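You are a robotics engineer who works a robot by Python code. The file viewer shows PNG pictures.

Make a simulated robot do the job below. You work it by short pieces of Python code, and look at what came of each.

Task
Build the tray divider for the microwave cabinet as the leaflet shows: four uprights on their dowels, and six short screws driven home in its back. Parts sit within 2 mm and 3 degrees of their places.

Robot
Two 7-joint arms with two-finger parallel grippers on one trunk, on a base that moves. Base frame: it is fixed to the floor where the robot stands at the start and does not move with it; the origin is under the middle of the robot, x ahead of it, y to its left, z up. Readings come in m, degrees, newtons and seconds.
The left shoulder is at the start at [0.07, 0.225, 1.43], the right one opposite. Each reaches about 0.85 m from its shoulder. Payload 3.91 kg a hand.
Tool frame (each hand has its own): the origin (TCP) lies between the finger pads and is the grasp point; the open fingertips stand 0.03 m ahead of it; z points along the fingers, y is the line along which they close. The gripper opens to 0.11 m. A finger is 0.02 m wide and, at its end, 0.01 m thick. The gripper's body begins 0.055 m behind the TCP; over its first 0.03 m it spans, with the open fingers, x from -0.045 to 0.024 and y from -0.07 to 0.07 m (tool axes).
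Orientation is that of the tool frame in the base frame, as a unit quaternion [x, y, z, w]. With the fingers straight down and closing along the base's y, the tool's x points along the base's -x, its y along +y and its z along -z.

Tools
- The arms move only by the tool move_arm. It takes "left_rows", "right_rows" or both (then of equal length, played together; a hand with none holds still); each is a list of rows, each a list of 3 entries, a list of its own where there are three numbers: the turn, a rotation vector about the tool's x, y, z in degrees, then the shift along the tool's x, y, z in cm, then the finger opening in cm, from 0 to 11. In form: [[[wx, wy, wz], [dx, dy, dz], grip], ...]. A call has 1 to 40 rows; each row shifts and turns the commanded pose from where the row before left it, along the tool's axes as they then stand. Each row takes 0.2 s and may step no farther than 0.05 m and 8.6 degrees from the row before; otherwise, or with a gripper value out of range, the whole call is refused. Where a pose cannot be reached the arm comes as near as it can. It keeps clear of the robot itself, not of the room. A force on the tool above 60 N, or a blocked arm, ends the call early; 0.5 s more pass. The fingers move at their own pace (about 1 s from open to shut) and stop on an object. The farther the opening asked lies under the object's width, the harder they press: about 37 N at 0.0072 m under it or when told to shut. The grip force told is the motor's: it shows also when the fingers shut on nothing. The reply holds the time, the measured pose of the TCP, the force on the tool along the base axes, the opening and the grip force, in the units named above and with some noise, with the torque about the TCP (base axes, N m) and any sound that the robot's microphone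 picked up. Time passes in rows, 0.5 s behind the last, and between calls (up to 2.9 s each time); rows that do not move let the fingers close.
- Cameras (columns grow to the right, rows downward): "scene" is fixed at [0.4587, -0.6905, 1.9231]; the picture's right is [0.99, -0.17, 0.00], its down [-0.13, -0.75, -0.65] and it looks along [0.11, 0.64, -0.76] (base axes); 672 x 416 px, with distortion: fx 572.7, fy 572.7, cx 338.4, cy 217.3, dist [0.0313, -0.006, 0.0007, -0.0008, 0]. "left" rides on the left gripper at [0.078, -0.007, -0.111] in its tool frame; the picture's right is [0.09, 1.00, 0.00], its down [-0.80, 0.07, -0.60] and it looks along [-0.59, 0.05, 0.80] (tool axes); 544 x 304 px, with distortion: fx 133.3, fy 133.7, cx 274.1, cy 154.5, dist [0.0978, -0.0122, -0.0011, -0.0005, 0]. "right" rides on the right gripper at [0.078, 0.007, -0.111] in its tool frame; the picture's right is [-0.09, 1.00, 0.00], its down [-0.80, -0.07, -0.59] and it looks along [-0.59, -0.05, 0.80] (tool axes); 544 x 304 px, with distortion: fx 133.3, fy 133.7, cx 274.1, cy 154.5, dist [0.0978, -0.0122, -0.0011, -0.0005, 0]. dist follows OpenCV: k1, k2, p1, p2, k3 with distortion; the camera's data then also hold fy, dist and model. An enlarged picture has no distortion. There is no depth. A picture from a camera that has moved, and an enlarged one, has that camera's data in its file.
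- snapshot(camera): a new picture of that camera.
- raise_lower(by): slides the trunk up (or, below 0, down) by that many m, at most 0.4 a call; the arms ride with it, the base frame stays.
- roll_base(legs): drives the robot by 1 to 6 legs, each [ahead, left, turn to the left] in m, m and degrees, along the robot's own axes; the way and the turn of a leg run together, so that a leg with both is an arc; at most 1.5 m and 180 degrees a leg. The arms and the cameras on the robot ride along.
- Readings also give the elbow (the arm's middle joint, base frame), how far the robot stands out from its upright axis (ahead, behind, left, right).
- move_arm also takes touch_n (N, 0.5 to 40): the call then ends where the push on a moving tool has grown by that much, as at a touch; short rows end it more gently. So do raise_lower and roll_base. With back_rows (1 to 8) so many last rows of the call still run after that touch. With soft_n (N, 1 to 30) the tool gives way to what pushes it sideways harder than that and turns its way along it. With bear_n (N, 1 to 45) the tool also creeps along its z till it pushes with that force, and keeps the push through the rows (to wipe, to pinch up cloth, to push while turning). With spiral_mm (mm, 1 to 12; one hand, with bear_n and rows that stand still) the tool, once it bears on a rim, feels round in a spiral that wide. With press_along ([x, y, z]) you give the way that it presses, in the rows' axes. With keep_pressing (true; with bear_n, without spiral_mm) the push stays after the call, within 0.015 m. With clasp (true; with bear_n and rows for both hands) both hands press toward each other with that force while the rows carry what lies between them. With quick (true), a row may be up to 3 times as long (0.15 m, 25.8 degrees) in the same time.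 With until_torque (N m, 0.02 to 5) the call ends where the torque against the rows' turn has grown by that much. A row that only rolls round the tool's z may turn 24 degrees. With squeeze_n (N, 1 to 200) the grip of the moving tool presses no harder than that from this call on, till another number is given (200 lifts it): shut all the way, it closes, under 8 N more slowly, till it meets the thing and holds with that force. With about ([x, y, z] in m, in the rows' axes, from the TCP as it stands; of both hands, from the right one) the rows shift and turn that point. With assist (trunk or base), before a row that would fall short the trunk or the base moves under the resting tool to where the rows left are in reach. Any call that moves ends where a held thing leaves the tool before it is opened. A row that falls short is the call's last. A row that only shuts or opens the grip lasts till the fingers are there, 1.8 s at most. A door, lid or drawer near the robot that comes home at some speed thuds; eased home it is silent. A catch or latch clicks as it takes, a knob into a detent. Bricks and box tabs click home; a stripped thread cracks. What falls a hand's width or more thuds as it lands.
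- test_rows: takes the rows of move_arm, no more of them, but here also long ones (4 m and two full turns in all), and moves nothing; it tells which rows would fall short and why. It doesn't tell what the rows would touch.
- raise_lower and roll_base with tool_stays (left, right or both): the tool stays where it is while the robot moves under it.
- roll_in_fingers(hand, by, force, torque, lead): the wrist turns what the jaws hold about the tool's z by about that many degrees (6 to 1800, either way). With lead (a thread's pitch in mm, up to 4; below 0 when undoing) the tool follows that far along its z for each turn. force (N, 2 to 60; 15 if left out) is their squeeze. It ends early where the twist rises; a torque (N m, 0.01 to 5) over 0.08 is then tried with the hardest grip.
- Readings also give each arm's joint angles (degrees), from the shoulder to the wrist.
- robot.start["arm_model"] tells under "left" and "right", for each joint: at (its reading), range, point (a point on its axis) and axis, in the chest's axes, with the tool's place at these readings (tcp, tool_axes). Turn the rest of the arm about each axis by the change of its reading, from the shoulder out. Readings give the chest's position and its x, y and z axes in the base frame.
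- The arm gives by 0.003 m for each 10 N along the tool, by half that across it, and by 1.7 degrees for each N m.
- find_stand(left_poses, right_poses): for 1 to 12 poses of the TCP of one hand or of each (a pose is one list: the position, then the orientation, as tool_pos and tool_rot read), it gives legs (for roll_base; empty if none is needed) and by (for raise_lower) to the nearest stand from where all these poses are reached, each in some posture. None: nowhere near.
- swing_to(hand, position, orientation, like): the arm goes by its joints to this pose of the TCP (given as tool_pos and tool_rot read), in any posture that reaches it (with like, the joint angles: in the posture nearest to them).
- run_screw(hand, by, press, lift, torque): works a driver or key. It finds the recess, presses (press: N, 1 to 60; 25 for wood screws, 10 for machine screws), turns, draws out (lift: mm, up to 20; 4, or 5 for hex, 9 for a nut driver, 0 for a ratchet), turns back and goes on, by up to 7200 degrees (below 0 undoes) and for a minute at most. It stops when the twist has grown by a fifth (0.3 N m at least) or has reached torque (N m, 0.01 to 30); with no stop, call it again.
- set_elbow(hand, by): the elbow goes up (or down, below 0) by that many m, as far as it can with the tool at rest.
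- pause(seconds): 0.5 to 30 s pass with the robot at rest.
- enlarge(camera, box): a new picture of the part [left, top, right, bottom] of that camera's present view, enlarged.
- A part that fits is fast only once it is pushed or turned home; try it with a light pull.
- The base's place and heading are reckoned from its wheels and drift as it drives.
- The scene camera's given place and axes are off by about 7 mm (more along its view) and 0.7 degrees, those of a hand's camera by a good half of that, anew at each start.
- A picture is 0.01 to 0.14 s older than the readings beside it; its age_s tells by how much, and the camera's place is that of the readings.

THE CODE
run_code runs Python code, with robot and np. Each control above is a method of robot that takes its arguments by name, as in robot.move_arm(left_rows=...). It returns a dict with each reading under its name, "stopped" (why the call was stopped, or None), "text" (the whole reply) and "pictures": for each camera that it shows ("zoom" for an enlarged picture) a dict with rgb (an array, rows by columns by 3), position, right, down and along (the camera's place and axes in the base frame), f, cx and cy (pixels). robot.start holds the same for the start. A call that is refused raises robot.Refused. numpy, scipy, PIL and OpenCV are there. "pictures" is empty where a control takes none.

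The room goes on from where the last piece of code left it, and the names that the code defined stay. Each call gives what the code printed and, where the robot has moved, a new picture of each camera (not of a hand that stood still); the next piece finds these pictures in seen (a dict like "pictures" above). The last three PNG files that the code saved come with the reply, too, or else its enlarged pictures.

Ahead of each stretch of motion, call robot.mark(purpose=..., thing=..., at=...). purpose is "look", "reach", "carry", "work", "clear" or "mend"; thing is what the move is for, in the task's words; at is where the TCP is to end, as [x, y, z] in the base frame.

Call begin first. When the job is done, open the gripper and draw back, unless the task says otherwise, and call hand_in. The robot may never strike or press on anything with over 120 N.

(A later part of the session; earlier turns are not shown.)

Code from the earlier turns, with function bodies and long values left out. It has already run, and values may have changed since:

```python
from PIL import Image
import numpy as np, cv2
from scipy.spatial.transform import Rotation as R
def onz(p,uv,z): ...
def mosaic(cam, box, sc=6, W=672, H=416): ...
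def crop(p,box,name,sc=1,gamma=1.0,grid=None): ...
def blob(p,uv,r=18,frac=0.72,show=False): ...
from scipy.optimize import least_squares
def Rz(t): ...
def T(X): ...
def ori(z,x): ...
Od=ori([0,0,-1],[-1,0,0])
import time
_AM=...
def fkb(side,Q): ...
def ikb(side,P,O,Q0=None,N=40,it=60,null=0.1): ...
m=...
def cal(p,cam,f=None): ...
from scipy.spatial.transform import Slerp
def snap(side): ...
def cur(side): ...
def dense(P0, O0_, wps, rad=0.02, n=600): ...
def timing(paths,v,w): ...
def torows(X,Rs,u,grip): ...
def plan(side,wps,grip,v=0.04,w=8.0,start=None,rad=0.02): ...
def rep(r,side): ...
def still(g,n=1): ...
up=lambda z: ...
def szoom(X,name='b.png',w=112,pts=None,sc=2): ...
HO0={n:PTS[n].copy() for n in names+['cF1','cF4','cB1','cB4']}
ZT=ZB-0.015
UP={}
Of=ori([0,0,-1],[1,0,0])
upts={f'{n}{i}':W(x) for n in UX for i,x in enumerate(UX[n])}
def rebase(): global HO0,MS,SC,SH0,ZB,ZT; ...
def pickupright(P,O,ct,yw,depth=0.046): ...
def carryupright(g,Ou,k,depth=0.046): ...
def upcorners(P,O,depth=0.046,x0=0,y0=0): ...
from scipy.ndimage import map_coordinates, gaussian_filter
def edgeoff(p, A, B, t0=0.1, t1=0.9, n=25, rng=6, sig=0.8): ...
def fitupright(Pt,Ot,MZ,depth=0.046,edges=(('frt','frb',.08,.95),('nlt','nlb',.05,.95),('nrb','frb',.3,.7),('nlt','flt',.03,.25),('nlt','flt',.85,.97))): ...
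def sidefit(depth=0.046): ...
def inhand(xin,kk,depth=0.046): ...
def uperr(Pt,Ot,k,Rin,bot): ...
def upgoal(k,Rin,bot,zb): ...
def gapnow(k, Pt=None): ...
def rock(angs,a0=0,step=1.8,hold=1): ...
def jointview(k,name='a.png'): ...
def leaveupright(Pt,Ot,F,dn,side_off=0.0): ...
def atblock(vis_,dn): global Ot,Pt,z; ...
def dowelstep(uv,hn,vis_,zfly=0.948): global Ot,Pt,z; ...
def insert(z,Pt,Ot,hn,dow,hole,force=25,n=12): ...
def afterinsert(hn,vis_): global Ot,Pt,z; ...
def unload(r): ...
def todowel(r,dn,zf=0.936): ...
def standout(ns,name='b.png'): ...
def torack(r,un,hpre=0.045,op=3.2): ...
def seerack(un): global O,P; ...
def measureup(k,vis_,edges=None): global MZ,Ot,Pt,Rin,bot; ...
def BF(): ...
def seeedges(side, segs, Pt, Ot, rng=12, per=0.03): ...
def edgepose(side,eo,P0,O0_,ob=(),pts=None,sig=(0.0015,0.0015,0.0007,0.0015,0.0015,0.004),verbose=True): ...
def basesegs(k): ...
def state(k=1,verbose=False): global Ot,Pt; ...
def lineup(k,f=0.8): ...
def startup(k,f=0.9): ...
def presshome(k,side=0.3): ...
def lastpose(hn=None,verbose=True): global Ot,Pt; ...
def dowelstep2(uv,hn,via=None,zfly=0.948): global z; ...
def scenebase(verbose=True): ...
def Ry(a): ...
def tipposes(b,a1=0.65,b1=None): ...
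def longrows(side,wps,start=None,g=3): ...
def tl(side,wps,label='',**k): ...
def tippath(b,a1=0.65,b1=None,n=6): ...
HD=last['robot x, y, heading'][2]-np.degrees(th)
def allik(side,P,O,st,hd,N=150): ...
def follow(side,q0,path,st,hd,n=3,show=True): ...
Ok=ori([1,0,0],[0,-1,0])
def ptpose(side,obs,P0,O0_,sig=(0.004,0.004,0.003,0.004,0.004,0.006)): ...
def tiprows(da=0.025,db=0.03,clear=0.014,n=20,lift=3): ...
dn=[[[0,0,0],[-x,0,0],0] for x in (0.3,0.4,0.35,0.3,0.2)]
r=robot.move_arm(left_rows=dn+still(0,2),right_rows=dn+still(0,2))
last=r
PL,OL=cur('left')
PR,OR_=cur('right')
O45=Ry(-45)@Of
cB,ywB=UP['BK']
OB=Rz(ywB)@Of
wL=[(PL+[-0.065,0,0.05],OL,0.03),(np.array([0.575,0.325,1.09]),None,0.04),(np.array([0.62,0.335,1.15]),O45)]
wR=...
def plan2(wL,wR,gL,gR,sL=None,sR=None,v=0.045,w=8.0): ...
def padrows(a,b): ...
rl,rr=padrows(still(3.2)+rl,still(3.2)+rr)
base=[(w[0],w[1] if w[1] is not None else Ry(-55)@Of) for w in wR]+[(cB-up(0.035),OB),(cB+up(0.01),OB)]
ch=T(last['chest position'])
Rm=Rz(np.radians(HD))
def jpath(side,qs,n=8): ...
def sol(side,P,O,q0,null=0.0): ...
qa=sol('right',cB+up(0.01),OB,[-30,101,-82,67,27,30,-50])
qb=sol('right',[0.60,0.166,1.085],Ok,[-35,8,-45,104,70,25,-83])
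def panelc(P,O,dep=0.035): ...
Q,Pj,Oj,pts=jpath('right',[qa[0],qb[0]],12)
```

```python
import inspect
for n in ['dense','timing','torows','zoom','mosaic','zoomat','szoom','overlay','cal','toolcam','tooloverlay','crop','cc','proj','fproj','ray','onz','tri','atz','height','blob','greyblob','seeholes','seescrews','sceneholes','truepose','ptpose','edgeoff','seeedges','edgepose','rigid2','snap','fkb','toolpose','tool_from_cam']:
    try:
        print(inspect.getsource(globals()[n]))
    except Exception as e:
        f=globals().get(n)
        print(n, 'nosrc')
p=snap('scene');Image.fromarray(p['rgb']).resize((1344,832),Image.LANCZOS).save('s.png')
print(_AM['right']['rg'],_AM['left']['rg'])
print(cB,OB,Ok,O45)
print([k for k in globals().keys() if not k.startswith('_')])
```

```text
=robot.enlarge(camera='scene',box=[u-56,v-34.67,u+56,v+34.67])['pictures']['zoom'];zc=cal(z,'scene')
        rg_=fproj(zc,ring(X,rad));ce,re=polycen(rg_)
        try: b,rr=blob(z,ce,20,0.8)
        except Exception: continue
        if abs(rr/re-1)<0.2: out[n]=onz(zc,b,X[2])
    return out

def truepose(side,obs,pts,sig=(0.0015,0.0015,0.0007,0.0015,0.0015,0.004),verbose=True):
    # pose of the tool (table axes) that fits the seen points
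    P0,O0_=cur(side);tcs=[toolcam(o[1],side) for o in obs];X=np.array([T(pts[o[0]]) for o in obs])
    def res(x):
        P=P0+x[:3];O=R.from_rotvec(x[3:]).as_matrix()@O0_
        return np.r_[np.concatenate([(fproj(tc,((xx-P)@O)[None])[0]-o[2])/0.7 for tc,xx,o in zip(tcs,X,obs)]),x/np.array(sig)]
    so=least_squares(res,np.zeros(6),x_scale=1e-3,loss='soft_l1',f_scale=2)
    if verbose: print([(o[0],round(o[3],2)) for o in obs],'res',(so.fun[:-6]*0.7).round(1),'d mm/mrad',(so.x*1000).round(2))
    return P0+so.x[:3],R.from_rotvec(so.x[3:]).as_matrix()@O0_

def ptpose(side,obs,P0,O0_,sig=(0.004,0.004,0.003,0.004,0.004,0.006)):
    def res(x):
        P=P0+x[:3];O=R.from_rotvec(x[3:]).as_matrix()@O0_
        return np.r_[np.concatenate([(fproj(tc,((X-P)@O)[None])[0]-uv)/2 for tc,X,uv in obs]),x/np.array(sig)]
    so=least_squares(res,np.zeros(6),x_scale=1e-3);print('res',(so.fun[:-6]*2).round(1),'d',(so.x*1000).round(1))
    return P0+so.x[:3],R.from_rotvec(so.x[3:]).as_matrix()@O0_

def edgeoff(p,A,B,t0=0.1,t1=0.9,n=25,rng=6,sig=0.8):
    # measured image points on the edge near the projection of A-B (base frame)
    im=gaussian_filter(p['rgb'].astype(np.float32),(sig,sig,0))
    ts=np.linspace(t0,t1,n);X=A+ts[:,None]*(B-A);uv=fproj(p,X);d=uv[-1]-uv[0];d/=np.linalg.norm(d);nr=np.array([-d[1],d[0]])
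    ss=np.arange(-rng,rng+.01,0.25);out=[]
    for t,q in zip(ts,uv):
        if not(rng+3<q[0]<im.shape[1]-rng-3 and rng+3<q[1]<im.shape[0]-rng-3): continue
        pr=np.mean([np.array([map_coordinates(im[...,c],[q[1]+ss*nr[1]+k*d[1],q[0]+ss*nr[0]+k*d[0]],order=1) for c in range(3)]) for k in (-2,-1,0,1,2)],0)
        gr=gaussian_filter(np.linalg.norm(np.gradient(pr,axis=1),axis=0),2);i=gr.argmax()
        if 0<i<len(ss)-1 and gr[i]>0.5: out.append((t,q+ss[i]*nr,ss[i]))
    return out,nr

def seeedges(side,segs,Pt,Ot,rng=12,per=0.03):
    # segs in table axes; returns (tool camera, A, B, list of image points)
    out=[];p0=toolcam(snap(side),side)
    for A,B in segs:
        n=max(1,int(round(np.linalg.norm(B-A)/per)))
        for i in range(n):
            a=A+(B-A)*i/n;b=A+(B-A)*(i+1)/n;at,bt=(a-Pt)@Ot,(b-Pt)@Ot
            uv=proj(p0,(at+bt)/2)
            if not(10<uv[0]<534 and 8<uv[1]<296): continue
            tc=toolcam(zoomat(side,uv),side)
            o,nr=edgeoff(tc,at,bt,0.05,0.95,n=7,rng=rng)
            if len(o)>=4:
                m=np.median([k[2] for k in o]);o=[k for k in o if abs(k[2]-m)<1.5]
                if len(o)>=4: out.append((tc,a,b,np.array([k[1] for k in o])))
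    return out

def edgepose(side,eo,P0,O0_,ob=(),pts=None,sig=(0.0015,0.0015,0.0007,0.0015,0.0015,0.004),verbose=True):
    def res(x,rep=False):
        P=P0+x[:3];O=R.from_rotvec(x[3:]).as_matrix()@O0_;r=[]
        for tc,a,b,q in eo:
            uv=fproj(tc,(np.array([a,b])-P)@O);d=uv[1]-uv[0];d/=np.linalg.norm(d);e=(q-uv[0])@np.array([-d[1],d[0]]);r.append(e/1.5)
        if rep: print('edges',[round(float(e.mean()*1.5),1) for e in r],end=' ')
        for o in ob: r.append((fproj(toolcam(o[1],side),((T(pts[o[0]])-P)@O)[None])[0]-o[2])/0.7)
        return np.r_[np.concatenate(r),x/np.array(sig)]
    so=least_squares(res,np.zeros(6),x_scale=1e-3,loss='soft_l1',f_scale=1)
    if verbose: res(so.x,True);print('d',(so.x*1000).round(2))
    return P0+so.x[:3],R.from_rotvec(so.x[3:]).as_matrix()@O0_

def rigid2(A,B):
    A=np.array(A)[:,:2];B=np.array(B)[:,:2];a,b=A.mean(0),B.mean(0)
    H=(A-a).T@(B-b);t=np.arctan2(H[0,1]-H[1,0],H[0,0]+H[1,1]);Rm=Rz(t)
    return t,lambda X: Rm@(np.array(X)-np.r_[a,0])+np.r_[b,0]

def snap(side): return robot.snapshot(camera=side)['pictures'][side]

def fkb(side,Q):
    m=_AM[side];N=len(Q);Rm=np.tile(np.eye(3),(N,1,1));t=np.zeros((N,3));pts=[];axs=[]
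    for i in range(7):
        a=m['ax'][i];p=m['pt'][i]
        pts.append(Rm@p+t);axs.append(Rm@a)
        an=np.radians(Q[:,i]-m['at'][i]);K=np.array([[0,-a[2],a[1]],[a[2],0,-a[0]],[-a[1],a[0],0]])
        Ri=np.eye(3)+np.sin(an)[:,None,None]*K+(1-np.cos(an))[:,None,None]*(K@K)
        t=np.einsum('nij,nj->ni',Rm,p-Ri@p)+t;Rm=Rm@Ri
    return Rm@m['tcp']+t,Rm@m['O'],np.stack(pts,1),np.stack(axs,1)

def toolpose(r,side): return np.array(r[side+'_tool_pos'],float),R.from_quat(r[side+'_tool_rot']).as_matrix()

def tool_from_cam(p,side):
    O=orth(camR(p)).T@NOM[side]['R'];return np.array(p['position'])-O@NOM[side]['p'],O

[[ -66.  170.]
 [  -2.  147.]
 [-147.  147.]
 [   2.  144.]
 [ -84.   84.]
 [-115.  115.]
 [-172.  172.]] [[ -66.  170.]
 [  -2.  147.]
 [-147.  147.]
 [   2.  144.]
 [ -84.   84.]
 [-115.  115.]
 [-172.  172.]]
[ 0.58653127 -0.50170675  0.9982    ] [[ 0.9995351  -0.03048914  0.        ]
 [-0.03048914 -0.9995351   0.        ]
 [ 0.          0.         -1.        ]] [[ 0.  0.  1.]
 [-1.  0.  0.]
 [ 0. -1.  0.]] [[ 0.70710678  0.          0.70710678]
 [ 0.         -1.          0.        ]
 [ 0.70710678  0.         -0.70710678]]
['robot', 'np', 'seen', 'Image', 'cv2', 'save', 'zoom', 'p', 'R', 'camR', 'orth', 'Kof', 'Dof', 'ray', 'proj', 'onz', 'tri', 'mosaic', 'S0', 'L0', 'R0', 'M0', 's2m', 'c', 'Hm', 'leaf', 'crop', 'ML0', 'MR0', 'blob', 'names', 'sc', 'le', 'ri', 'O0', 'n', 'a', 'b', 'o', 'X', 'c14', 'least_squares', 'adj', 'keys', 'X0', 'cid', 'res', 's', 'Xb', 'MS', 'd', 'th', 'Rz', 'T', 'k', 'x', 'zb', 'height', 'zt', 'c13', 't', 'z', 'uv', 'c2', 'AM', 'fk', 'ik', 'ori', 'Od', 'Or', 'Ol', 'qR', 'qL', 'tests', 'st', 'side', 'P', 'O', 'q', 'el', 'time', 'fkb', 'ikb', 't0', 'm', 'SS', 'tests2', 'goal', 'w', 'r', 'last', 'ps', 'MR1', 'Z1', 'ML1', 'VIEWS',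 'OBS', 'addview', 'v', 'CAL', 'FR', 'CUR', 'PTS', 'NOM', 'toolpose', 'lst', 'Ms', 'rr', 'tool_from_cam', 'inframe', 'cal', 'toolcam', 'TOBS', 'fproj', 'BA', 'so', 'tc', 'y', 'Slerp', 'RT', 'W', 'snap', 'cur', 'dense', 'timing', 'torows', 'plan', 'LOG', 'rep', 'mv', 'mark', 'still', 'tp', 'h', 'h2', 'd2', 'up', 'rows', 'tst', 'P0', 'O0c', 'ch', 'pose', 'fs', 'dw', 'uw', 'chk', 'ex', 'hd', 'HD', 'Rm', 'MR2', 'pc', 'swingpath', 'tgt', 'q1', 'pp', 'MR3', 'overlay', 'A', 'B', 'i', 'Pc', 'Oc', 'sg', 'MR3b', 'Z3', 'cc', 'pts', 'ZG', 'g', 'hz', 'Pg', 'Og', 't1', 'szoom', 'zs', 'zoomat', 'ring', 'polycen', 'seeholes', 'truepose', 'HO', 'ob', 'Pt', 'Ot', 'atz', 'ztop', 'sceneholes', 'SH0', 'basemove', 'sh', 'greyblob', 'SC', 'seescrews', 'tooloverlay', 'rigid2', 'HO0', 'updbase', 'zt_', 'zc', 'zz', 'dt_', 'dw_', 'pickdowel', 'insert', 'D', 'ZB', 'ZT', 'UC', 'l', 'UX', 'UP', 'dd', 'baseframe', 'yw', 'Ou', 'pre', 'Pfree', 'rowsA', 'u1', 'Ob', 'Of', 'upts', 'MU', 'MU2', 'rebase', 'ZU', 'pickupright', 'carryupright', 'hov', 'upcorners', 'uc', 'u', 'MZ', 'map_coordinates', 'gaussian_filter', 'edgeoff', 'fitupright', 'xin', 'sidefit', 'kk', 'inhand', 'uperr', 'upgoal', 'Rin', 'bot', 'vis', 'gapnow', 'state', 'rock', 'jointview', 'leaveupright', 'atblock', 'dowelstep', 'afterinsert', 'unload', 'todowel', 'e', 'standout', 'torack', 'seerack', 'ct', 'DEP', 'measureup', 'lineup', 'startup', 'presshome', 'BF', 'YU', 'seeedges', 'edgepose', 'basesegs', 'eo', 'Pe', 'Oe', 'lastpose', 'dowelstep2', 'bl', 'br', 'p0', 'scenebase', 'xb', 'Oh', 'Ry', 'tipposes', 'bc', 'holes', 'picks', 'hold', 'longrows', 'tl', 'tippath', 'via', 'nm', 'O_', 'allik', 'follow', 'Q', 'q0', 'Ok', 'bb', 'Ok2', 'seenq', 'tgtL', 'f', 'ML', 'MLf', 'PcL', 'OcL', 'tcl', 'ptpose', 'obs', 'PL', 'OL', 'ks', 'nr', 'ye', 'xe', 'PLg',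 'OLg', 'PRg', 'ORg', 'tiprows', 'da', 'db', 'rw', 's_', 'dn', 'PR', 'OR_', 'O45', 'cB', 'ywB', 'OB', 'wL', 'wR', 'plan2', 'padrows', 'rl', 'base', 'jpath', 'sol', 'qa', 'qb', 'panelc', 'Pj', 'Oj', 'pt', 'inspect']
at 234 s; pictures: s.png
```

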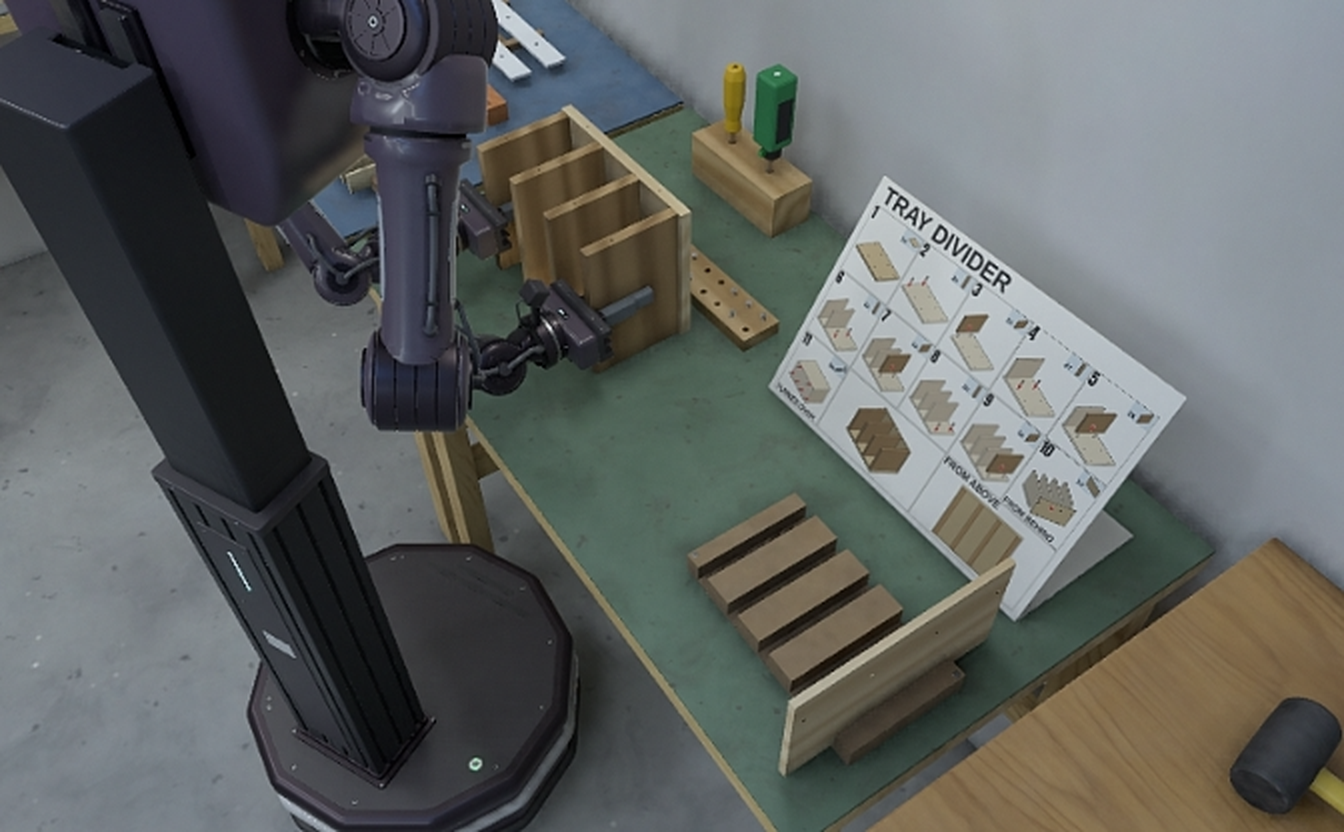

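```python
print(wL);print(wR);print(rl)
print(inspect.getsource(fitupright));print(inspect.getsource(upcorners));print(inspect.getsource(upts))
print(UP)
m=mosaic('scene',[230,40,365,195]);print(m['rgb'].shape);Image.fromarray(m['rgb']).save('m.png')
```

```text
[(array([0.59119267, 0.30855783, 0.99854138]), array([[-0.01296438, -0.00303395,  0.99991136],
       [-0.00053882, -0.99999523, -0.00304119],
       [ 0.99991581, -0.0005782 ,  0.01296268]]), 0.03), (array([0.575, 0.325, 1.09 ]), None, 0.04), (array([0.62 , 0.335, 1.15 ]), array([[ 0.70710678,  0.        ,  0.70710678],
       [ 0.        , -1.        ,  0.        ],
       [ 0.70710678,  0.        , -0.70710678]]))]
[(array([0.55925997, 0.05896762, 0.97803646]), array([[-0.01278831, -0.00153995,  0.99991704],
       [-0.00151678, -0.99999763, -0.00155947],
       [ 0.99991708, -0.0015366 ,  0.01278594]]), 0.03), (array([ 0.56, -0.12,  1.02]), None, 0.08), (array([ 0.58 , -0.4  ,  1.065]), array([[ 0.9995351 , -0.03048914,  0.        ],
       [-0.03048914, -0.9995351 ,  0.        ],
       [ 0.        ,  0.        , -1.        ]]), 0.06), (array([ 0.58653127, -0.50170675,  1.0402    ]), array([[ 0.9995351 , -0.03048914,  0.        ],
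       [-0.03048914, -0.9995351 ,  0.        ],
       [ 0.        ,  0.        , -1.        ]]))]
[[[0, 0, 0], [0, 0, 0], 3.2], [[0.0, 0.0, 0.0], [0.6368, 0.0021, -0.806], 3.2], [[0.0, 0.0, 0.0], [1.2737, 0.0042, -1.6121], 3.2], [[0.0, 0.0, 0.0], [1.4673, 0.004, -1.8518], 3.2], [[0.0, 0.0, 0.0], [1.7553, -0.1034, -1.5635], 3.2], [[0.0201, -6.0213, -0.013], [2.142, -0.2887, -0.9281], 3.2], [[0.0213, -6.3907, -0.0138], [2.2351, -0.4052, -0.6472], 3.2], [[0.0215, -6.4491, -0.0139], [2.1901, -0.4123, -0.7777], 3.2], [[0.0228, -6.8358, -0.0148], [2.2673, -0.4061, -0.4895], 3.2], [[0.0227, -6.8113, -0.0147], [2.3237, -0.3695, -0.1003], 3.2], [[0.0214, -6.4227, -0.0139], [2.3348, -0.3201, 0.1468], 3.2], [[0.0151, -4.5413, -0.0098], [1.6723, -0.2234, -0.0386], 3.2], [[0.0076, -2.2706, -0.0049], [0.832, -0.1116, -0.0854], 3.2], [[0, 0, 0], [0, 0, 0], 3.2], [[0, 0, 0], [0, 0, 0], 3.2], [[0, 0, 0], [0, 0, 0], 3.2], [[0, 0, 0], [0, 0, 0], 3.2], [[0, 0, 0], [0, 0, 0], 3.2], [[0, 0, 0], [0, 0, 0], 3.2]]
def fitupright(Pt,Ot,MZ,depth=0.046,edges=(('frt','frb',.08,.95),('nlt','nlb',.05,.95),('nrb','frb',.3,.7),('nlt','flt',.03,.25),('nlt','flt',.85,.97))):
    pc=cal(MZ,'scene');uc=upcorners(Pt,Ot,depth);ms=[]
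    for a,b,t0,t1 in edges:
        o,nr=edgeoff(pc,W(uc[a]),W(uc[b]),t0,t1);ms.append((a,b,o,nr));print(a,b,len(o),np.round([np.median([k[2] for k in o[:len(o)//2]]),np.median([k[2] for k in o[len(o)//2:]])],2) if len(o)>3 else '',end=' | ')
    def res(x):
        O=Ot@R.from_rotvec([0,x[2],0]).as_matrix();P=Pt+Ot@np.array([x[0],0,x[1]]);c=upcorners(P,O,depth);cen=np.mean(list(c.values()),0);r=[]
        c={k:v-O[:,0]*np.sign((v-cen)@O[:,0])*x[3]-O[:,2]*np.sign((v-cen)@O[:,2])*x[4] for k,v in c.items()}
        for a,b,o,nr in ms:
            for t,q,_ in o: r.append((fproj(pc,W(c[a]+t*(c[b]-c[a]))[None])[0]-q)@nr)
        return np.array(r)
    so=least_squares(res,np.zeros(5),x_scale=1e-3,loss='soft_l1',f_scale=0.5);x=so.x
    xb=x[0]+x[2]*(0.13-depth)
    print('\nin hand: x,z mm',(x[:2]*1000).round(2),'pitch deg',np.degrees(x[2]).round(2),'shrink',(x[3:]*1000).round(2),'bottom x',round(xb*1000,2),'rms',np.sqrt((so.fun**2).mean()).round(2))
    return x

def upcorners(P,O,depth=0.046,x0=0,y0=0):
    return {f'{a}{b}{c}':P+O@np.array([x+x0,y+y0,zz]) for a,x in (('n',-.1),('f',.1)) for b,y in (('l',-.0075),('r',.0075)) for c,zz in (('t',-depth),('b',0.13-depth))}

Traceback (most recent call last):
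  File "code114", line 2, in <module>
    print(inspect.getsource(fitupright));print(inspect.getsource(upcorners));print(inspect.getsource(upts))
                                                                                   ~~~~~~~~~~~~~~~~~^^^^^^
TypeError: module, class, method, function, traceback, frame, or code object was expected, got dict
at 234 s; pictures: none, as the robot has not moved
```

```python
print(UP)
m=mosaic('scene',[230,40,365,195]);print(m['rgb'].shape);Image.fromarray(m['rgb']).save('m.png')
print({k:T(v).round(4) for k,v in HO0.items()})
```

```text
{'U2': (array([ 0.59096875, -0.33734833,  0.9832    ]), np.float64(-0.032110242587657656)), 'U3': (array([ 0.58952072, -0.39200772,  0.9832    ]), np.float64(-0.029989034075455084)), 'U4': (array([ 0.5878954 , -0.44700899,  0.9832    ]), np.float64(-0.029200163357444794)), 'BK': (array([ 0.58653127, -0.50170675,  0.9982    ]), np.float64(-0.03049386781779368)), 'U1': (array([ 0.5926205 , -0.28221681,  0.9832    ]), np.float64(-0.02945282570287709))}
(929, 810, 3)
{'F1': array([0.5702, 0.2806, 0.8617]), 'F2': array([0.569 , 0.1996, 0.8617]), 'F3': array([0.5678, 0.1187, 0.8617]), 'F4': array([0.5666, 0.0377, 0.8617]), 'B1': array([0.6901, 0.2788, 0.8617]), 'B2': array([0.689 , 0.1979, 0.8617]), 'B3': array([0.6877, 0.117 , 0.8617]), 'B4': array([0.6865, 0.036 , 0.8617]), 'cF1': array([0.5307, 0.2945, 0.8617]), 'cF4': array([0.5269, 0.0251, 0.8617]), 'cB1': array([0.7303, 0.2914, 0.8617]), 'cB4': array([0.7262, 0.0221, 0.8617])}
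at 234 s; pictures: m.png
```

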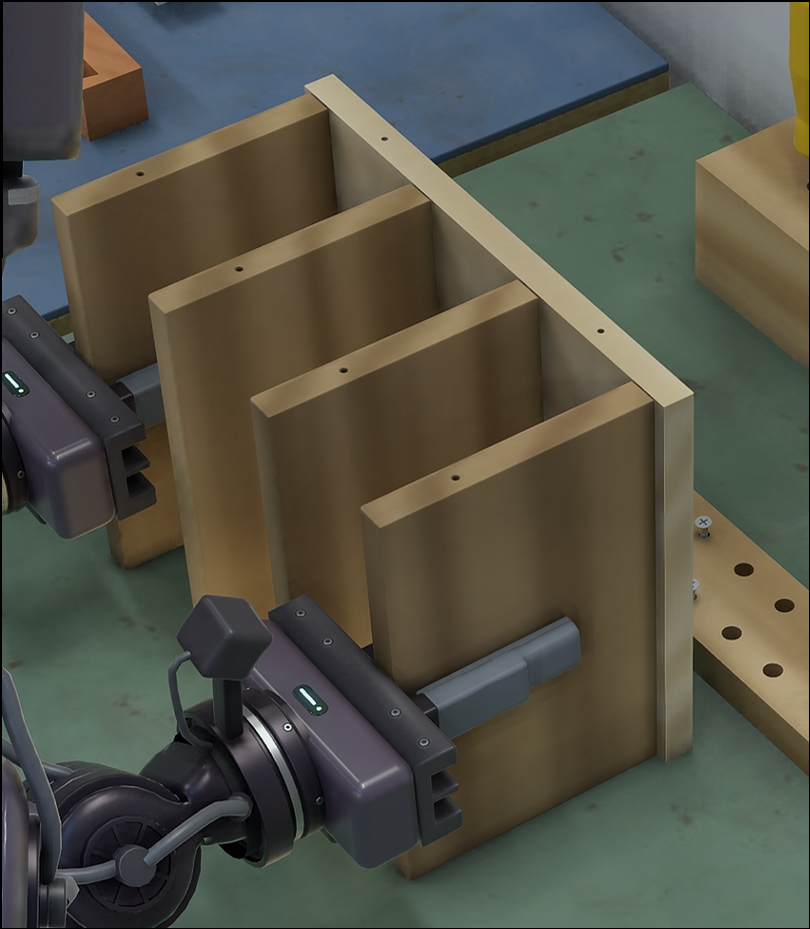

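```python
ims=[crop(m,(u-45,v-45,u+45,v+45),'c.png',sc=4) for u,v in ((318,100),(420,195),(528,292),(645,393))]
Image.fromarray(np.vstack([np.hstack(ims[:2]),np.hstack(ims[2:])])).save('c.png')
MA=m;pc=cal(m,'scene')
hu={'h1':(140,174),'h2':(239,269),'h3':(344,370),'h4':(455,478),'h5':(384,139),'h6':(600,331)}
ZA=ZT+0.2
PH={}
for n,uv in hu.items():
    b,rr=blob(m,uv,9,0.7);PH[n]=T(onz(pc,b,ZA));print(n,b.round(1),round(rr,1),PH[n].round(4))
for n,uv in {'bl_out':(333,73),'bl_in':(304,85),'br_out':(694,393),'br_in':(665,405),'u4n':(381,528),'u4f':(361,509),'u1n':(70,216),'u1f':(51,199)}.items(): print(n,T(onz(pc,uv,ZA)).round(4))
print(T(onz(pc,(692,750),ZT)).round(4),T(onz(pc,(411,880),ZT)).round(4))
```

```text
h1 [139.5 173.5] 2.5 [0.6407 0.308  1.0467]
h2 [238.5 268.8] 2.7 [0.6405 0.227  1.0467]
h3 [343.3 369.9] 2.8 [0.6402 0.1462 1.0467]
h4 [455.1 477.5] 3.1 [0.64   0.0652 1.0467]
h5 [384.  138.4] 2.2 [0.7382 0.2671 1.0467]
h6 [600.1 330.5] 2.3 [0.7376 0.1054 1.0467]
bl_out [0.7464 0.3208 1.0467]
bl_in [0.7313 0.3207 1.0467]
br_out [0.745  0.0512 1.0467]
br_in [0.7313 0.0521 1.0467]
u4n [0.6007 0.0577 1.0467]
u4f [0.6005 0.0714 1.0467]
u1n [0.6021 0.2997 1.0467]
u1f [0.6014 0.3147 1.0467]
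[0.7444 0.051  0.8467] [0.6009 0.0591 0.8467]
at 234 s; pictures: c.png
```

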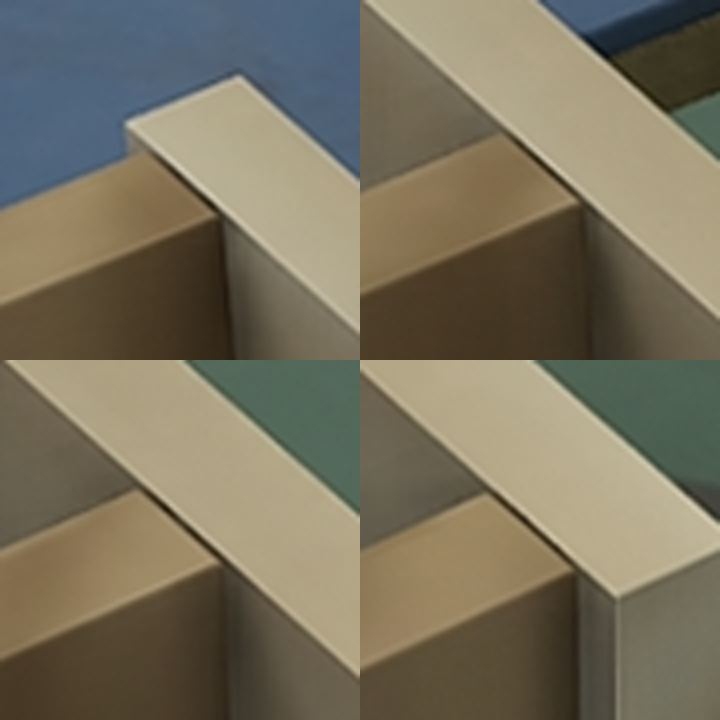

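```python
def reach(side,P,O,st,hd,N=24):
    Rm_=Rz(np.radians(hd));q,e,mg,el=ikb(side,Rm_.T@(np.array(P)-st),Rm_.T@O,N=N,it=45);return (mg if e<1e-3 else -e*1000),q
Ld=0.19
T0=time.time()
print(ch,HD)
chk={'rack':(cB+up(-0.035),OB),'rackup':(cB+up(0.03),OB),'lay':(np.array([0.635,0.186,1.052]),Ok),'drv':(np.array([0.977,0.19,1.05]),Of),'drvup':(np.array([0.977,0.19,1.13]),Of),
 'h4':(np.array([0.64,0.065,1.245]),Of),'h4u':(np.array([0.64,0.065,1.28]),Of),'h3':(np.array([0.64,0.146,1.245]),Of),'h1':(np.array([0.64,0.308,1.28]),Of),'h5':(np.array([0.738,0.267,1.28]),Of),'s':(np.array([0.82,0.144,1.07]),Of),'su':(np.array([0.82,0.144,1.28]),Of)}
print(' '*22,list(chk))
for st,hd in [((0.273,0.170),24),((0.22,0.15),24),((0.18,0.13),24),((0.22,0.17),10),((0.22,0.2),0),((0.2,0.25),0),((0.25,0.15),0),((0.2,0.15),10),((0.2,0.1),35)]:
    s3=np.r_[st,1.43]
    print(st,hd,[int(reach('right',*v,s3,hd)[0]) for v in chk.values()])
print(time.time()-T0)
```

```text
[0.27363073 0.16726723 1.4311    ] 23.885121172731612
                       ['rack', 'rackup', 'lay', 'drv', 'drvup', 'h4', 'h4u', 'h3', 'h1', 'h5', 's', 'su']
(0.273, 0.17) 24 [51, 41, 6, 14, 8, -28, -26, 6, 15, 12, 12, 4]
(0.22, 0.15) 24 [50, 39, 5, -15, 8, 9, 9, 8, 14, 10, 12, 5]
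(0.18, 0.13) 24 [51, 41, 5, -55, -37, 11, 10, 9, 11, 9, 11, 5]
(0.22, 0.17) 10 [37, 31, 7, -144, -146, 8, 7, 13, 0, 2, 11, 8]
(0.22, 0.2) 0 [33, 23, 11, -288, -279, 11, 10, 14, -77, -97, 1, -12]
(0.2, 0.25) 0 [-30, 21, 18, -229, -225, 8, 7, 13, 1, -23, 4, 2]
(0.25, 0.15) 0 [29, 23, 3, -340, -306, 14, 13, 14, -163, -162, -19, -39]
(0.2, 0.15) 10 [35, 27, 6, -181, -175, 10, 9, 14, -50, -54, 8, 6]
(0.2, 0.1) 35 [48, 40, 1, -6, 14, 8, 9, 9, 12, 8, 11, 2]
9.39805555343628
at 234 s; pictures: none, as the robot has not moved
```

```python
S0c=cal(snap('scene'),'scene')
for uv in [(683,104),(860,255),(1213,552)]: print(T(onz(S0c,np.array(uv)/2,ZT)).round(3))
m=mosaic('scene',[335,20,420,125]);Image.fromarray(m['rgb']).resize((m['rgb'].shape[1]*3//2,m['rgb'].shape[0]*3//2),Image.LANCZOS).save('m.png');MD=m
print(Od)
for k in ['drv','drvup','h4','h4u','h3','h1','h5','s','su']: chk[k]=(chk[k][0],Od)
print(' '*22,list(chk))
for st,hd in [((0.273,0.170),24),((0.22,0.15),24),((0.18,0.13),24),((0.22,0.17),10),((0.22,0.2),0),((0.2,0.25),0),((0.2,0.1),35),((0.23,0.11),35)]:
    s3=np.r_[st,1.43]
    print(st,hd,[int(reach('right',*v,s3,hd)[0]) for v in chk.values()])
for k in ['drv','h4','h1','s']:
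    Q,el=allik('right',*chk[k],np.array([0.22,0.15,1.43]),24)
    print(k,len(Q));
    for q,e in list(zip(Q,el))[::max(1,len(Q)//6)]: print('  ',q.round(0),e.round(2))
```

```text
[1.038 0.471 0.847]
[1.025 0.03  0.847]
[ 1.01  -0.578  0.847]
[[-1.  0.  0.]
 [ 0.  1.  0.]
 [ 0.  0. -1.]]
                       ['rack', 'rackup', 'lay', 'drv', 'drvup', 'h4', 'h4u', 'h3', 'h1', 'h5', 's', 'su']
(0.273, 0.17) 24 [51, 41, 6, 12, 6, -29, -26, 6, 16, 4, 7, 1]
(0.22, 0.15) 24 [50, 39, 5, -15, 8, -11, -15, 3, 12, -1, 7, 1]
(0.18, 0.13) 24 [51, 41, 5, -55, -43, -17, -23, -5, 7, 1, 7, 1]
(0.22, 0.17) 10 [37, 31, 7, -150, -146, -12, -9, -3, -10, 2, 6, 3]
(0.22, 0.2) 0 [33, 23, 11, -292, -279, 5, 6, -11, -57, -91, 1, -6]
(0.2, 0.25) 0 [-30, 21, 18, -229, -226, 6, 5, 5, -8, -13, 4, 2]
(0.2, 0.1) 35 [48, 40, 1, -6, 17, 1, 1, 6, 14, -2, 6, 4]
(0.23, 0.11) 35 [44, 38, 0, 19, 18, 1, 2, 8, 18, 2, 6, 4]
drv 0
h4 10
   [ -13.  146.   15.  136.  -42.   30. -171.] [ 0.14 -0.39  0.24]
   [ -13.  146.   15.  136.  -42.   30. -171.] [ 0.14 -0.39  0.24]
   [ -13.  146.   15.  136.  -42.   30. -171.] [ 0.14 -0.39  0.24]
   [ -13.  146.   15.  136.  -42.   30. -171.] [ 0.14 -0.39  0.24]
   [ -13.  146.   15.  136.  -42.   30. -171.] [ 0.14 -0.39  0.24]
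   [ -13.  146.   15.  136.  -42.   30. -171.] [ 0.14 -0.39  0.24]
   [ -13.  146.   15.  136.  -42.   30. -171.] [ 0.14 -0.39  0.24]
   [ -13.  146.   15.  136.  -42.   30. -171.] [ 0.14 -0.39  0.24]
   [ -13.  146.   15.  136.  -42.   30. -171.] [ 0.14 -0.39  0.24]
   [ -13.  146.   15.  136.  -42.   30. -171.] [ 0.14 -0.39  0.24]
h1 10
   [ 117.   16. -102.   96.  -84.   25. -167.] [ 0.33 -0.29  0.13]
   [ 117.   16. -102.   96.  -84.   25. -167.] [ 0.33 -0.29  0.13]
   [ 117.   16. -102.   96.  -84.   25. -167.] [ 0.33 -0.29  0.13]
   [ 117.   16. -102.   96.  -84.   25. -167.] [ 0.33 -0.29  0.13]
   [ 117.   16. -102.   96.  -84.   25. -167.] [ 0.33 -0.29  0.13]
   [ 119.   15. -105.   97.  -81.   27. -166.] [ 0.33 -0.29  0.14]
   [ 132.   11. -120.  100.  -63.   37. -159.] [ 0.29 -0.27  0.19]
   [ 136.    9. -125.  101.  -56.   40. -156.] [ 0.28 -0.26  0.21]
   [ 144.    4. -135.  103.  -39.   45. -148.] [ 0.25 -0.24  0.24]
   [ 147.    1. -139.  104.  -32.   46. -145.] [ 0.24 -0.22  0.24]
s 25
   [  22.    1.    2.   87.    0. -109.   21.] [ 0.2  -0.23 -0.27]
   [  22.    3.   -1.   86.    9. -109.   15.] [ 0.2  -0.24 -0.27]
   [  24.    7.   -8.   85.   28. -110.    3.] [ 0.21 -0.26 -0.26]
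   [  27.   11.  -17.   82.   48. -113.  -11.] [ 0.22 -0.28 -0.26]
   [  29.   12.  -21.   80.   56. -114.  -16.] [ 0.22 -0.29 -0.25]
   [  87.   38. -104.   75.  -74.    2.  152.] [ 0.31 -0.4  -0.02]
   [ 110.   26. -146.   83.  -44.   23.  171.] [ 0.33 -0.35  0.08]
at 234 s; pictures: m.png
```

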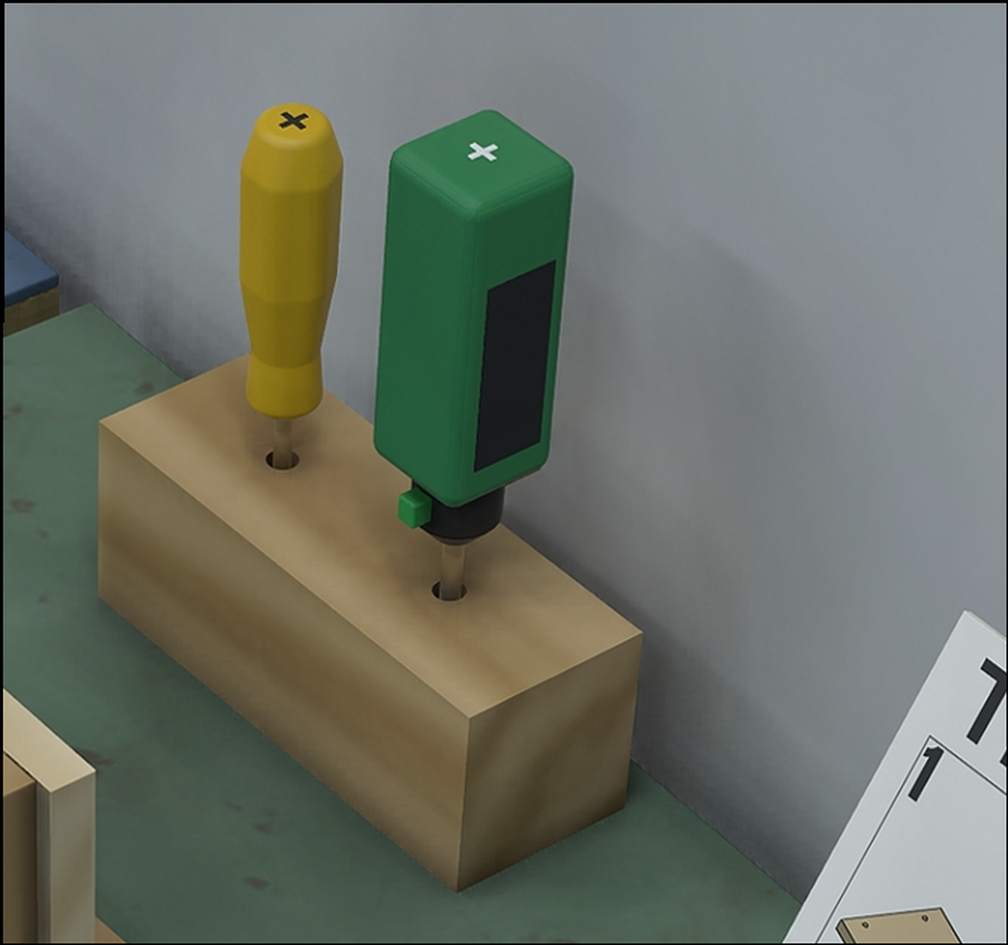

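```python
from scipy.optimize import minimize
Rm=Rz(np.radians(HD))
def fkT(side,Q):
    p,o,pts,_=fkb(side,np.atleast_2d(Q));return p@Rm.T+ch,Rm@o,pts@Rm.T+ch
def boxd(X,lo,hi):
    d=np.maximum(np.array(lo)-X,X-np.array(hi));return np.linalg.norm(np.maximum(d,0),axis=-1)+np.minimum(d.max(-1),0)
HANDP=np.array([[0,0,0.03],[0,.03,0.03],[0,-.03,0.03],[-.045,.07,-.055],[.024,.07,-.055],[-.045,-.07,-.055],[.024,-.07,-.055],[.1,0,-.11],[0,0,-.055]])
PANP=np.array([[x,0,zz] for x in np.linspace(-.135,.135,5) for zz in (-.035,0.04,.11)])
def clear(X):
    d1=boxd(X,(0.44,-0.62,0.7),(1.04,0.47,0.878));d2=boxd(X,(0.6,0.05,0.8),(0.746,0.322,1.047))
    nl=np.array([-0.871,0,0.491]);Xl=np.stack([(X-np.array([0.761,0,0.847]))@nl,X[...,1],X[...,2]],-1);d3=boxd(Xl,(-0.3,-0.52,0.8),(0,-0.096,1.113))
    return np.minimum(np.minimum(d1,d2),d3)
def bez(qs,n=24):
    from scipy.special import comb
    k=len(qs)-1;t=np.linspace(0,1,n)[:,None];return sum(comb(k,i)*t**i*(1-t)**(k-i)*np.array(qs[i]) for i in range(k+1))
def optpath(side,qa,qb,pts,need=0.04,nc=2,lim=8):
    rg=_AM[side]['rg'];qa=np.array(qa,float);qb=np.array(qb,float)
    def info(x):
        Q=bez([qa]+list(x.reshape(nc,7))+[qb]);p,o,J=fkT(side,Q);X=p[:,None]+np.einsum('nij,kj->nki',o,pts);return Q,p,o,J,clear(X).min(1)
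    def res(x):
        Q,p,o,J,c=info(x);t=np.linspace(0,1,len(Q));nd=np.minimum(need,np.minimum(c[0]+t*0.2,c[-1]+(1-t)*0.2))
        mar=np.minimum(Q-rg[:,0],rg[:,1]-Q)
        return np.r_[np.diff(Q,axis=0).ravel()/30,np.diff(p,axis=0).ravel()*12,np.maximum(nd-c,0)*150,np.maximum(lim-mar,0).ravel()*0.15,np.maximum(0.09-clear(J[:,4]),0)*50]
    so=least_squares(res,np.linspace(qa,qb,nc+2)[1:-1].ravel());return info(so.x)
def pathrows(P,O,grip,start,v=0.045,w=8):
    from scipy.interpolate import CubicSpline
    from scipy.spatial.transform import RotationSpline
    t=np.arange(len(P));tt=np.linspace(0,len(P)-1,600);X=CubicSpline(t,P)(tt);Rs=RotationSpline(t,R.from_matrix(O))(tt)
    return X,Rs
qcur=[-31,11.5,-35.4,81.9,71.3,25.7,-146.7]
PR,OR_=cur('right');print(PR,fkT('right',qcur)[0])
Pa=PR+np.array([-0.095,-0.002,0.02]);qa,e,mg,_=sol('right',Pa,OR_,qcur,0.03);print(qa.round(0),e,mg)
qb,e,mg,_=sol('right',cB+up(0.06),OB,[-30,103,-84,68,28,30,-48],0.03);print(qb.round(0),e,mg)
Q,p,o,J,c=optpath('right',qa,qb,HANDP)
for i in range(0,24,2): print(Q[i].round(0),p[i].round(3),o[i][:,2].round(2),o[i][:,0].round(2),J[i,3].round(2),round(c[i],3))
FW=(Q,p,o)
```

```text
[0.65425997 0.06396762 0.94803646] [[0.65406151 0.06226889 0.94954301]]
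[ -43.    7.  -37.   86.   76.   36. -147.] 2.4773737748519657e-16 7.6143307950158885
[-20. 110. -94.  75.  28.  33. -50.] 3.1429137937899615e-16 36.529510589489206
[ -43.    7.  -37.   86.   76.   36. -147.] [0.559 0.062 0.968] [ 1.   -0.    0.01] [-0.01 -0.    1.  ] [ 0.26 -0.11  1.2 ] 0.011
[ -45.   26.  -42.   85.   76.   38. -136.] [0.553 0.008 0.962] [0.95 0.31 0.02] [-0.03  0.02  1.  ] [ 0.31 -0.2   1.23] 0.028
[ -46.   43.  -47.   84.   75.   40. -126.] [ 0.55  -0.035  0.96 ] [ 0.82  0.57 -0.05] [0.04 0.03 1.  ] [ 0.36 -0.25  1.26] 0.04
[ -46.   57.  -52.   84.   73.   41. -117.] [ 0.548 -0.076  0.959] [ 0.66  0.74 -0.17] [0.16 0.08 0.98] [ 0.42 -0.28  1.3 ] 0.041
[ -44.   69.  -58.   83.   71.   41. -109.] [ 0.55  -0.118  0.959] [ 0.48  0.82 -0.31] [0.31 0.17 0.94] [ 0.47 -0.3   1.34] 0.044
[ -42.   79.  -64.   82.   67.   42. -101.] [ 0.554 -0.165  0.962] [ 0.33  0.82 -0.46] [0.45 0.29 0.84] [ 0.51 -0.3   1.37] 0.052
[-40.  88. -70.  81.  63.  42. -93.] [ 0.562 -0.215  0.968] [ 0.21  0.77 -0.6 ] [0.58 0.4  0.71] [ 0.53 -0.29  1.4 ] 0.062
[-36.  94. -75.  80.  58.  41. -85.] [ 0.57  -0.267  0.979] [ 0.13  0.67 -0.73] [0.69 0.46 0.55] [ 0.55 -0.29  1.43] 0.067
[-33. 100. -81.  79.  53.  40. -78.] [ 0.578 -0.321  0.992] [ 0.08  0.54 -0.84] [0.8  0.47 0.38] [ 0.57 -0.28  1.46] 0.078
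[-29. 104. -85.  78.  47.  39. -70.] [ 0.584 -0.374  1.009] [ 0.05  0.4  -0.92] [0.89 0.4  0.22] [ 0.57 -0.27  1.48] 0.093
[-25. 107. -89.  77.  40.  37. -62.] [ 0.587 -0.427  1.027] [ 0.03  0.24 -0.97] [0.96 0.26 0.09] [ 0.57 -0.27  1.49] 0.114
[-21. 109. -92.  75.  32.  34. -54.] [ 0.587 -0.477  1.047] [ 0.01  0.08 -1.  ] [1.   0.08 0.02] [ 0.57 -0.27  1.51] 0.137
at 234 s; pictures: none, as the robot has not moved
```

```python
from scipy.interpolate import CubicSpline
from scipy.spatial.transform import RotationSpline
def densify(P,O,n=400):
    t=np.arange(len(P));tt=np.linspace(0,len(P)-1,n);return CubicSpline(t,P)(tt),RotationSpline(t,R.from_matrix(O))(tt)
def smooth(X,Rs,sig):
    # round corners; ends kept by mirroring
    n=len(X);k=int(4*sig);q=Rs.as_quat()
    for i in range(1,n):
        if q[i]@q[i-1]<0:q[i]=-q[i]
    def f(A):
        B=np.r_[2*A[0]-A[k:0:-1],A,2*A[-1]-A[-2:-k-2:-1]];return gaussian_filter(B,(sig,0))[k:k+n]
    return f(X),R.from_quat(f(q))
def poly(P,O,step=0.002,sig=8):
    # polyline of poses -> dense, rounded
    P=np.array(P);Rr=R.from_matrix(O);L=np.maximum(np.linalg.norm(np.diff(P,axis=0),axis=1),0.15*(Rr[:-1].inv()*Rr[1:]).magnitude())+1e-6;S=np.r_[0,np.cumsum(L)]
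    ss=np.linspace(0,S[-1],max(int(S[-1]/step),4*sig+5));X=np.c_[[np.interp(ss,S,P[:,k]) for k in range(3)]].T
    return smooth(X,Slerp(S,Rr)(ss),sig)
def test(**k):
    try: t=robot.test_rows(**k)['text']
    except Exception as e: t='ERR '+str(e)
    print(t)
Pa=PR+np.array([-0.10,-0.002,0.025]);qa=sol('right',Pa,OR_,qcur,0.03)[0]
Q,p,o,J,c=optpath('right',qa,qb,HANDP,need=0.045)
p=p+(cB+up(0.06)-p[-1])
paR=poly([PR]+list(p[1:])+[cB+up(0.042)],[OR_]+list(o[1:])+[OB])
paL=dense(*cur('left'),wL)
rr=torows(*paR,timing([paR],0.045,8),3.2);rl=torows(*paL,timing([paL],0.03,7),3.2)
print(len(rr),len(rl),'min clearance after the first 0.1 m',clear(paR[0][60:,None]+np.einsum('nij,kj->nki',paR[1].as_matrix()[60:],HANDP)).min())
rl,rr=padrows(rl,rr);test(left_rows=rl,right_rows=rr)
# return path
qc=sol('right',cB+up(0.02),OB,qb,0.03)[0];PLAY=np.array([0.6355,0.186,1.0512])
qd,e,mg,_=sol('right',PLAY+up(0.025),Ok,[-38,6,-50,109,72,27,-88],0.03);print(qd.round(0),e,mg)
Q,p,o,J,c=optpath('right',qc,qd,np.r_[HANDP[3:],PANP],need=0.045,nc=3,lim=6)
for i in range(0,24,2): 
    X=p[i]+PANP@o[i].T;print(Q[i].round(0),p[i].round(3),o[i][:,2].round(2),o[i][:,0].round(2),J[i,3].round(2),round(c[i],3),X.min(0).round(2),X.max(0).round(2))
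BW=(Q,p,o)
```

```text
24 11 min clearance after the first 0.1 m 0.025647099910865
every row is in reach
[-31.   5. -48. 105.  71.  22. -88.] 2.850573311095628e-16 6.699012339182545
[-17. 105. -92.  70.  22.  32. -53.] [ 0.587 -0.502  1.018] [-0.  0. -1.] [ 1.   -0.03 -0.  ] [ 0.56 -0.28  1.48] 0.03 [ 0.45 -0.51  0.91] [ 0.72 -0.5   1.05]
[ -35.  110.  -62.   70.  -30.   66. -114.] [ 0.553 -0.429  1.081] [-0.55  0.27 -0.79] [ 0.76  0.56 -0.33] [ 0.59 -0.26  1.5 ] 0.072 [ 0.39 -0.51  0.95] [ 0.67 -0.32  1.15]
[ -46.  101.  -36.   72.  -57.   83. -144.] [ 0.558 -0.282  1.066] [-0.49  0.71 -0.5 ] [0.81 0.59 0.03] [ 0.59 -0.27  1.45] 0.131 [ 0.39 -0.39  1.01] [ 0.68 -0.12  1.09]
[ -53.   84.  -17.   75.  -67.   91. -155.] [ 0.553 -0.175  1.051] [-0.22  0.96 -0.17] [0.91 0.26 0.32] [ 0.53 -0.29  1.39] 0.089 [ 0.41 -0.24  0.99] [ 0.68 -0.03  1.1 ]
[ -57.   64.   -3.   79.  -63.   94. -156.] [ 0.544 -0.113  1.049] [0.1  0.99 0.13] [ 0.87 -0.16  0.47] [ 0.44 -0.3   1.34] 0.073 [ 0.42 -0.17  0.98] [0.67 0.02 1.13]
[ -59.   44.    3.   84.  -52.   96. -154.] [ 0.53  -0.074  1.055] [0.37 0.85 0.37] [ 0.65 -0.52  0.55] [ 0.35 -0.28  1.3 ] 0.064 [ 0.43 -0.17  0.97] [0.66 0.09 1.17]
[ -59.   27.    4.   89.  -36.   97. -154.] [ 0.515 -0.038  1.067] [0.52 0.66 0.55] [ 0.32 -0.74  0.59] [ 0.28 -0.23  1.28] 0.063 [ 0.45 -0.16  0.97] [0.62 0.13 1.21]
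[ -59.   15.   -0.   94.  -19.   99. -155.] [0.501 0.005 1.088] [0.56 0.47 0.68] [-0.05 -0.8   0.59] [ 0.24 -0.18  1.27] 0.047 [ 0.48 -0.12  0.98] [0.57 0.17 1.24]
[ -58.    8.   -9.   98.   -0.  100. -158.] [0.493 0.056 1.114] [0.55 0.34 0.76] [-0.33 -0.75  0.57] [ 0.22 -0.15  1.26] 0.045 [ 0.43 -0.06  1.01] [0.6  0.19 1.28]
[ -55.    6.  -20.  102.   18.   95. -157.] [0.497 0.112 1.14 ] [0.56 0.27 0.78] [-0.46 -0.68  0.57] [ 0.22 -0.13  1.24] 0.051 [0.42 0.01 1.04] [0.62 0.23 1.3 ]
[ -49.    6.  -33.  104.   37.   80. -146.] [0.529 0.165 1.151] [0.69 0.25 0.68] [-0.35 -0.71  0.61] [ 0.24 -0.12  1.22] 0.048 [0.46 0.06 1.04] [0.65 0.29 1.31]
[ -39.    6.  -44.  105.   59.   47. -115.] [0.599 0.192 1.119] [0.93 0.16 0.33] [-0.   -0.9   0.43] [ 0.27 -0.1   1.19] 0.026 [0.57 0.07 1.05] [0.7  0.33 1.21]
at 234 s; pictures: scene
```

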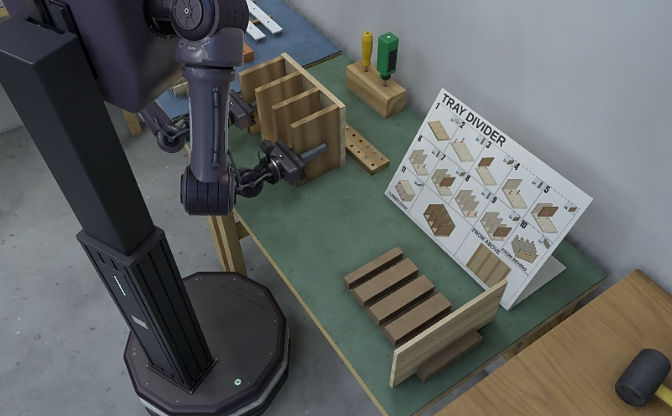

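```python
def optpath(side,qa,qb,pts,need=0.04,nc=2,lim=8,init=None,wr=3.0,extra=None):
    rg=_AM[side]['rg'];qa=np.array(qa,float);qb=np.array(qb,float)
    def info(x):
        Q=bez([qa]+list(x.reshape(nc,7))+[qb]);p,o,J=fkT(side,Q);X=p[:,None]+np.einsum('nij,kj->nki',o,pts);c=clear(X)
        if extra is not None: c=np.minimum(c,extra(X))
        return Q,p,o,J,c
    def res(x):
        Q,p,o,J,c=info(x);t=np.linspace(0,1,len(Q))[:,None];nd=np.minimum(need,np.minimum(c[0].min()+t*0.1,c[-1].min()+(1-t)*0.05))
        mar=np.minimum(Q-rg[:,0],rg[:,1]-Q)
        return np.r_[np.diff(Q,axis=0).ravel()/30,np.diff(p,axis=0).ravel()*12,np.diff(o,axis=0).ravel()*wr,np.maximum(nd-c,0).ravel()*60,np.maximum(lim-mar,0).ravel()*0.1,np.maximum(0.09-clear(J[:,4]),0)*50]
    so=least_squares(res,(np.linspace(qa,qb,nc+2)[1:-1] if init is None else np.array(init,float)).ravel());Q,p,o,J,c=info(so.x);return Q,p,o,J,c.min(1)
init=[qc+(qd-qc)*t+np.array([0,5,0,25,0,0,0]) for t in (.25,.5,.75)]
Q,p,o,J,c=optpath('right',qc,qd,np.r_[HANDP[3:],PANP],need=0.04,nc=3,lim=6,init=init)
for i in list(range(0,24,2))+[23]: 
    X=p[i]+PANP@o[i].T;print(Q[i].round(0),p[i].round(3),o[i][:,2].round(2),o[i][:,0].round(2),J[i,3].round(2),round(c[i],3),X.min(0).round(2),X.max(0).round(2))
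BW=(Q,p,o)
```

```text
[-17. 105. -92.  70.  22.  32. -53.] [ 0.587 -0.502  1.018] [-0.  0. -1.] [ 1.   -0.03 -0.  ] [ 0.56 -0.28  1.48] 0.03 [ 0.45 -0.51  0.91] [ 0.72 -0.5   1.05]
[-20. 110. -95.  84.  36.  29. -48.] [ 0.569 -0.435  1.034] [ 0.07  0.14 -0.99] [ 1.   -0.07  0.06] [ 0.57 -0.27  1.51] 0.039 [ 0.43 -0.45  0.92] [ 0.71 -0.41  1.08]
[-23. 114. -97.  96.  49.  27. -48.] [ 0.549 -0.354  1.05 ] [ 0.13  0.31 -0.94] [ 0.99 -0.1   0.11] [ 0.58 -0.26  1.53] 0.055 [ 0.41 -0.38  0.93] [ 0.7  -0.31  1.1 ]
[-27. 115. -98. 108.  60.  27. -51.] [ 0.531 -0.269  1.067] [ 0.21  0.47 -0.86] [ 0.98 -0.15  0.15] [ 0.58 -0.25  1.53] 0.076 [ 0.39 -0.31  0.95] [ 0.69 -0.2   1.12]
[-31. 113. -96. 118.  68.  26. -55.] [ 0.517 -0.188  1.081] [ 0.29  0.6  -0.74] [ 0.96 -0.23  0.19] [ 0.59 -0.26  1.51] 0.098 [ 0.38 -0.24  0.97] [ 0.68 -0.09  1.13]
[-35. 107. -93. 126.  74.  26. -61.] [ 0.507 -0.115  1.093] [ 0.38  0.69 -0.61] [ 0.92 -0.33  0.21] [ 0.58 -0.27  1.49] 0.102 [ 0.37 -0.18  1.  ] [0.67 0.01 1.14]
[-39.  98. -88. 131.  78.  25. -68.] [ 0.502 -0.051  1.102] [ 0.5   0.73 -0.48] [ 0.87 -0.45  0.21] [ 0.56 -0.28  1.45] 0.049 [ 0.37 -0.14  1.02] [0.67 0.09 1.15]
[-42.  85. -82. 133.  79.  24. -74.] [0.503 0.004 1.108] [ 0.62  0.71 -0.34] [ 0.78 -0.59  0.2 ] [ 0.52 -0.3   1.39] 0.037 [ 0.38 -0.1   1.04] [0.68 0.16 1.15]
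[-43.  70. -75. 132.  78.  23. -80.] [0.514 0.051 1.11 ] [ 0.75  0.62 -0.22] [ 0.66 -0.73  0.17] [ 0.46 -0.3   1.34] 0.039 [ 0.4  -0.07  1.06] [0.69 0.22 1.14]
[-43.  52. -67. 128.  76.  22. -84.] [0.537 0.092 1.106] [ 0.87  0.48 -0.11] [ 0.49 -0.86  0.14] [ 0.4  -0.27  1.28] 0.038 [ 0.44 -0.04  1.08] [0.7  0.26 1.13]
[-40.  33. -59. 121.  74.  21. -87.] [0.572 0.128 1.096] [ 0.96  0.29 -0.04] [ 0.3  -0.95  0.1 ] [ 0.34 -0.21  1.22] 0.031 [ 0.5  -0.01  1.08] [0.72 0.29 1.11]
[-35.  14. -52. 111.  72.  21. -88.] [0.614 0.164 1.082] [ 1.    0.09 -0.  ] [ 0.09 -1.    0.04] [ 0.3  -0.13  1.18] 0.029 [0.57 0.03 1.08] [0.74 0.31 1.09]
[-31.   5. -48. 105.  71.  22. -88.] [0.636 0.186 1.076] [ 1.  0. -0.] [-0. -1. -0.] [ 0.3  -0.08  1.17] 0.02 [0.6  0.05 1.08] [0.75 0.32 1.08]
at 234 s; pictures: none, as the robot has not moved
```

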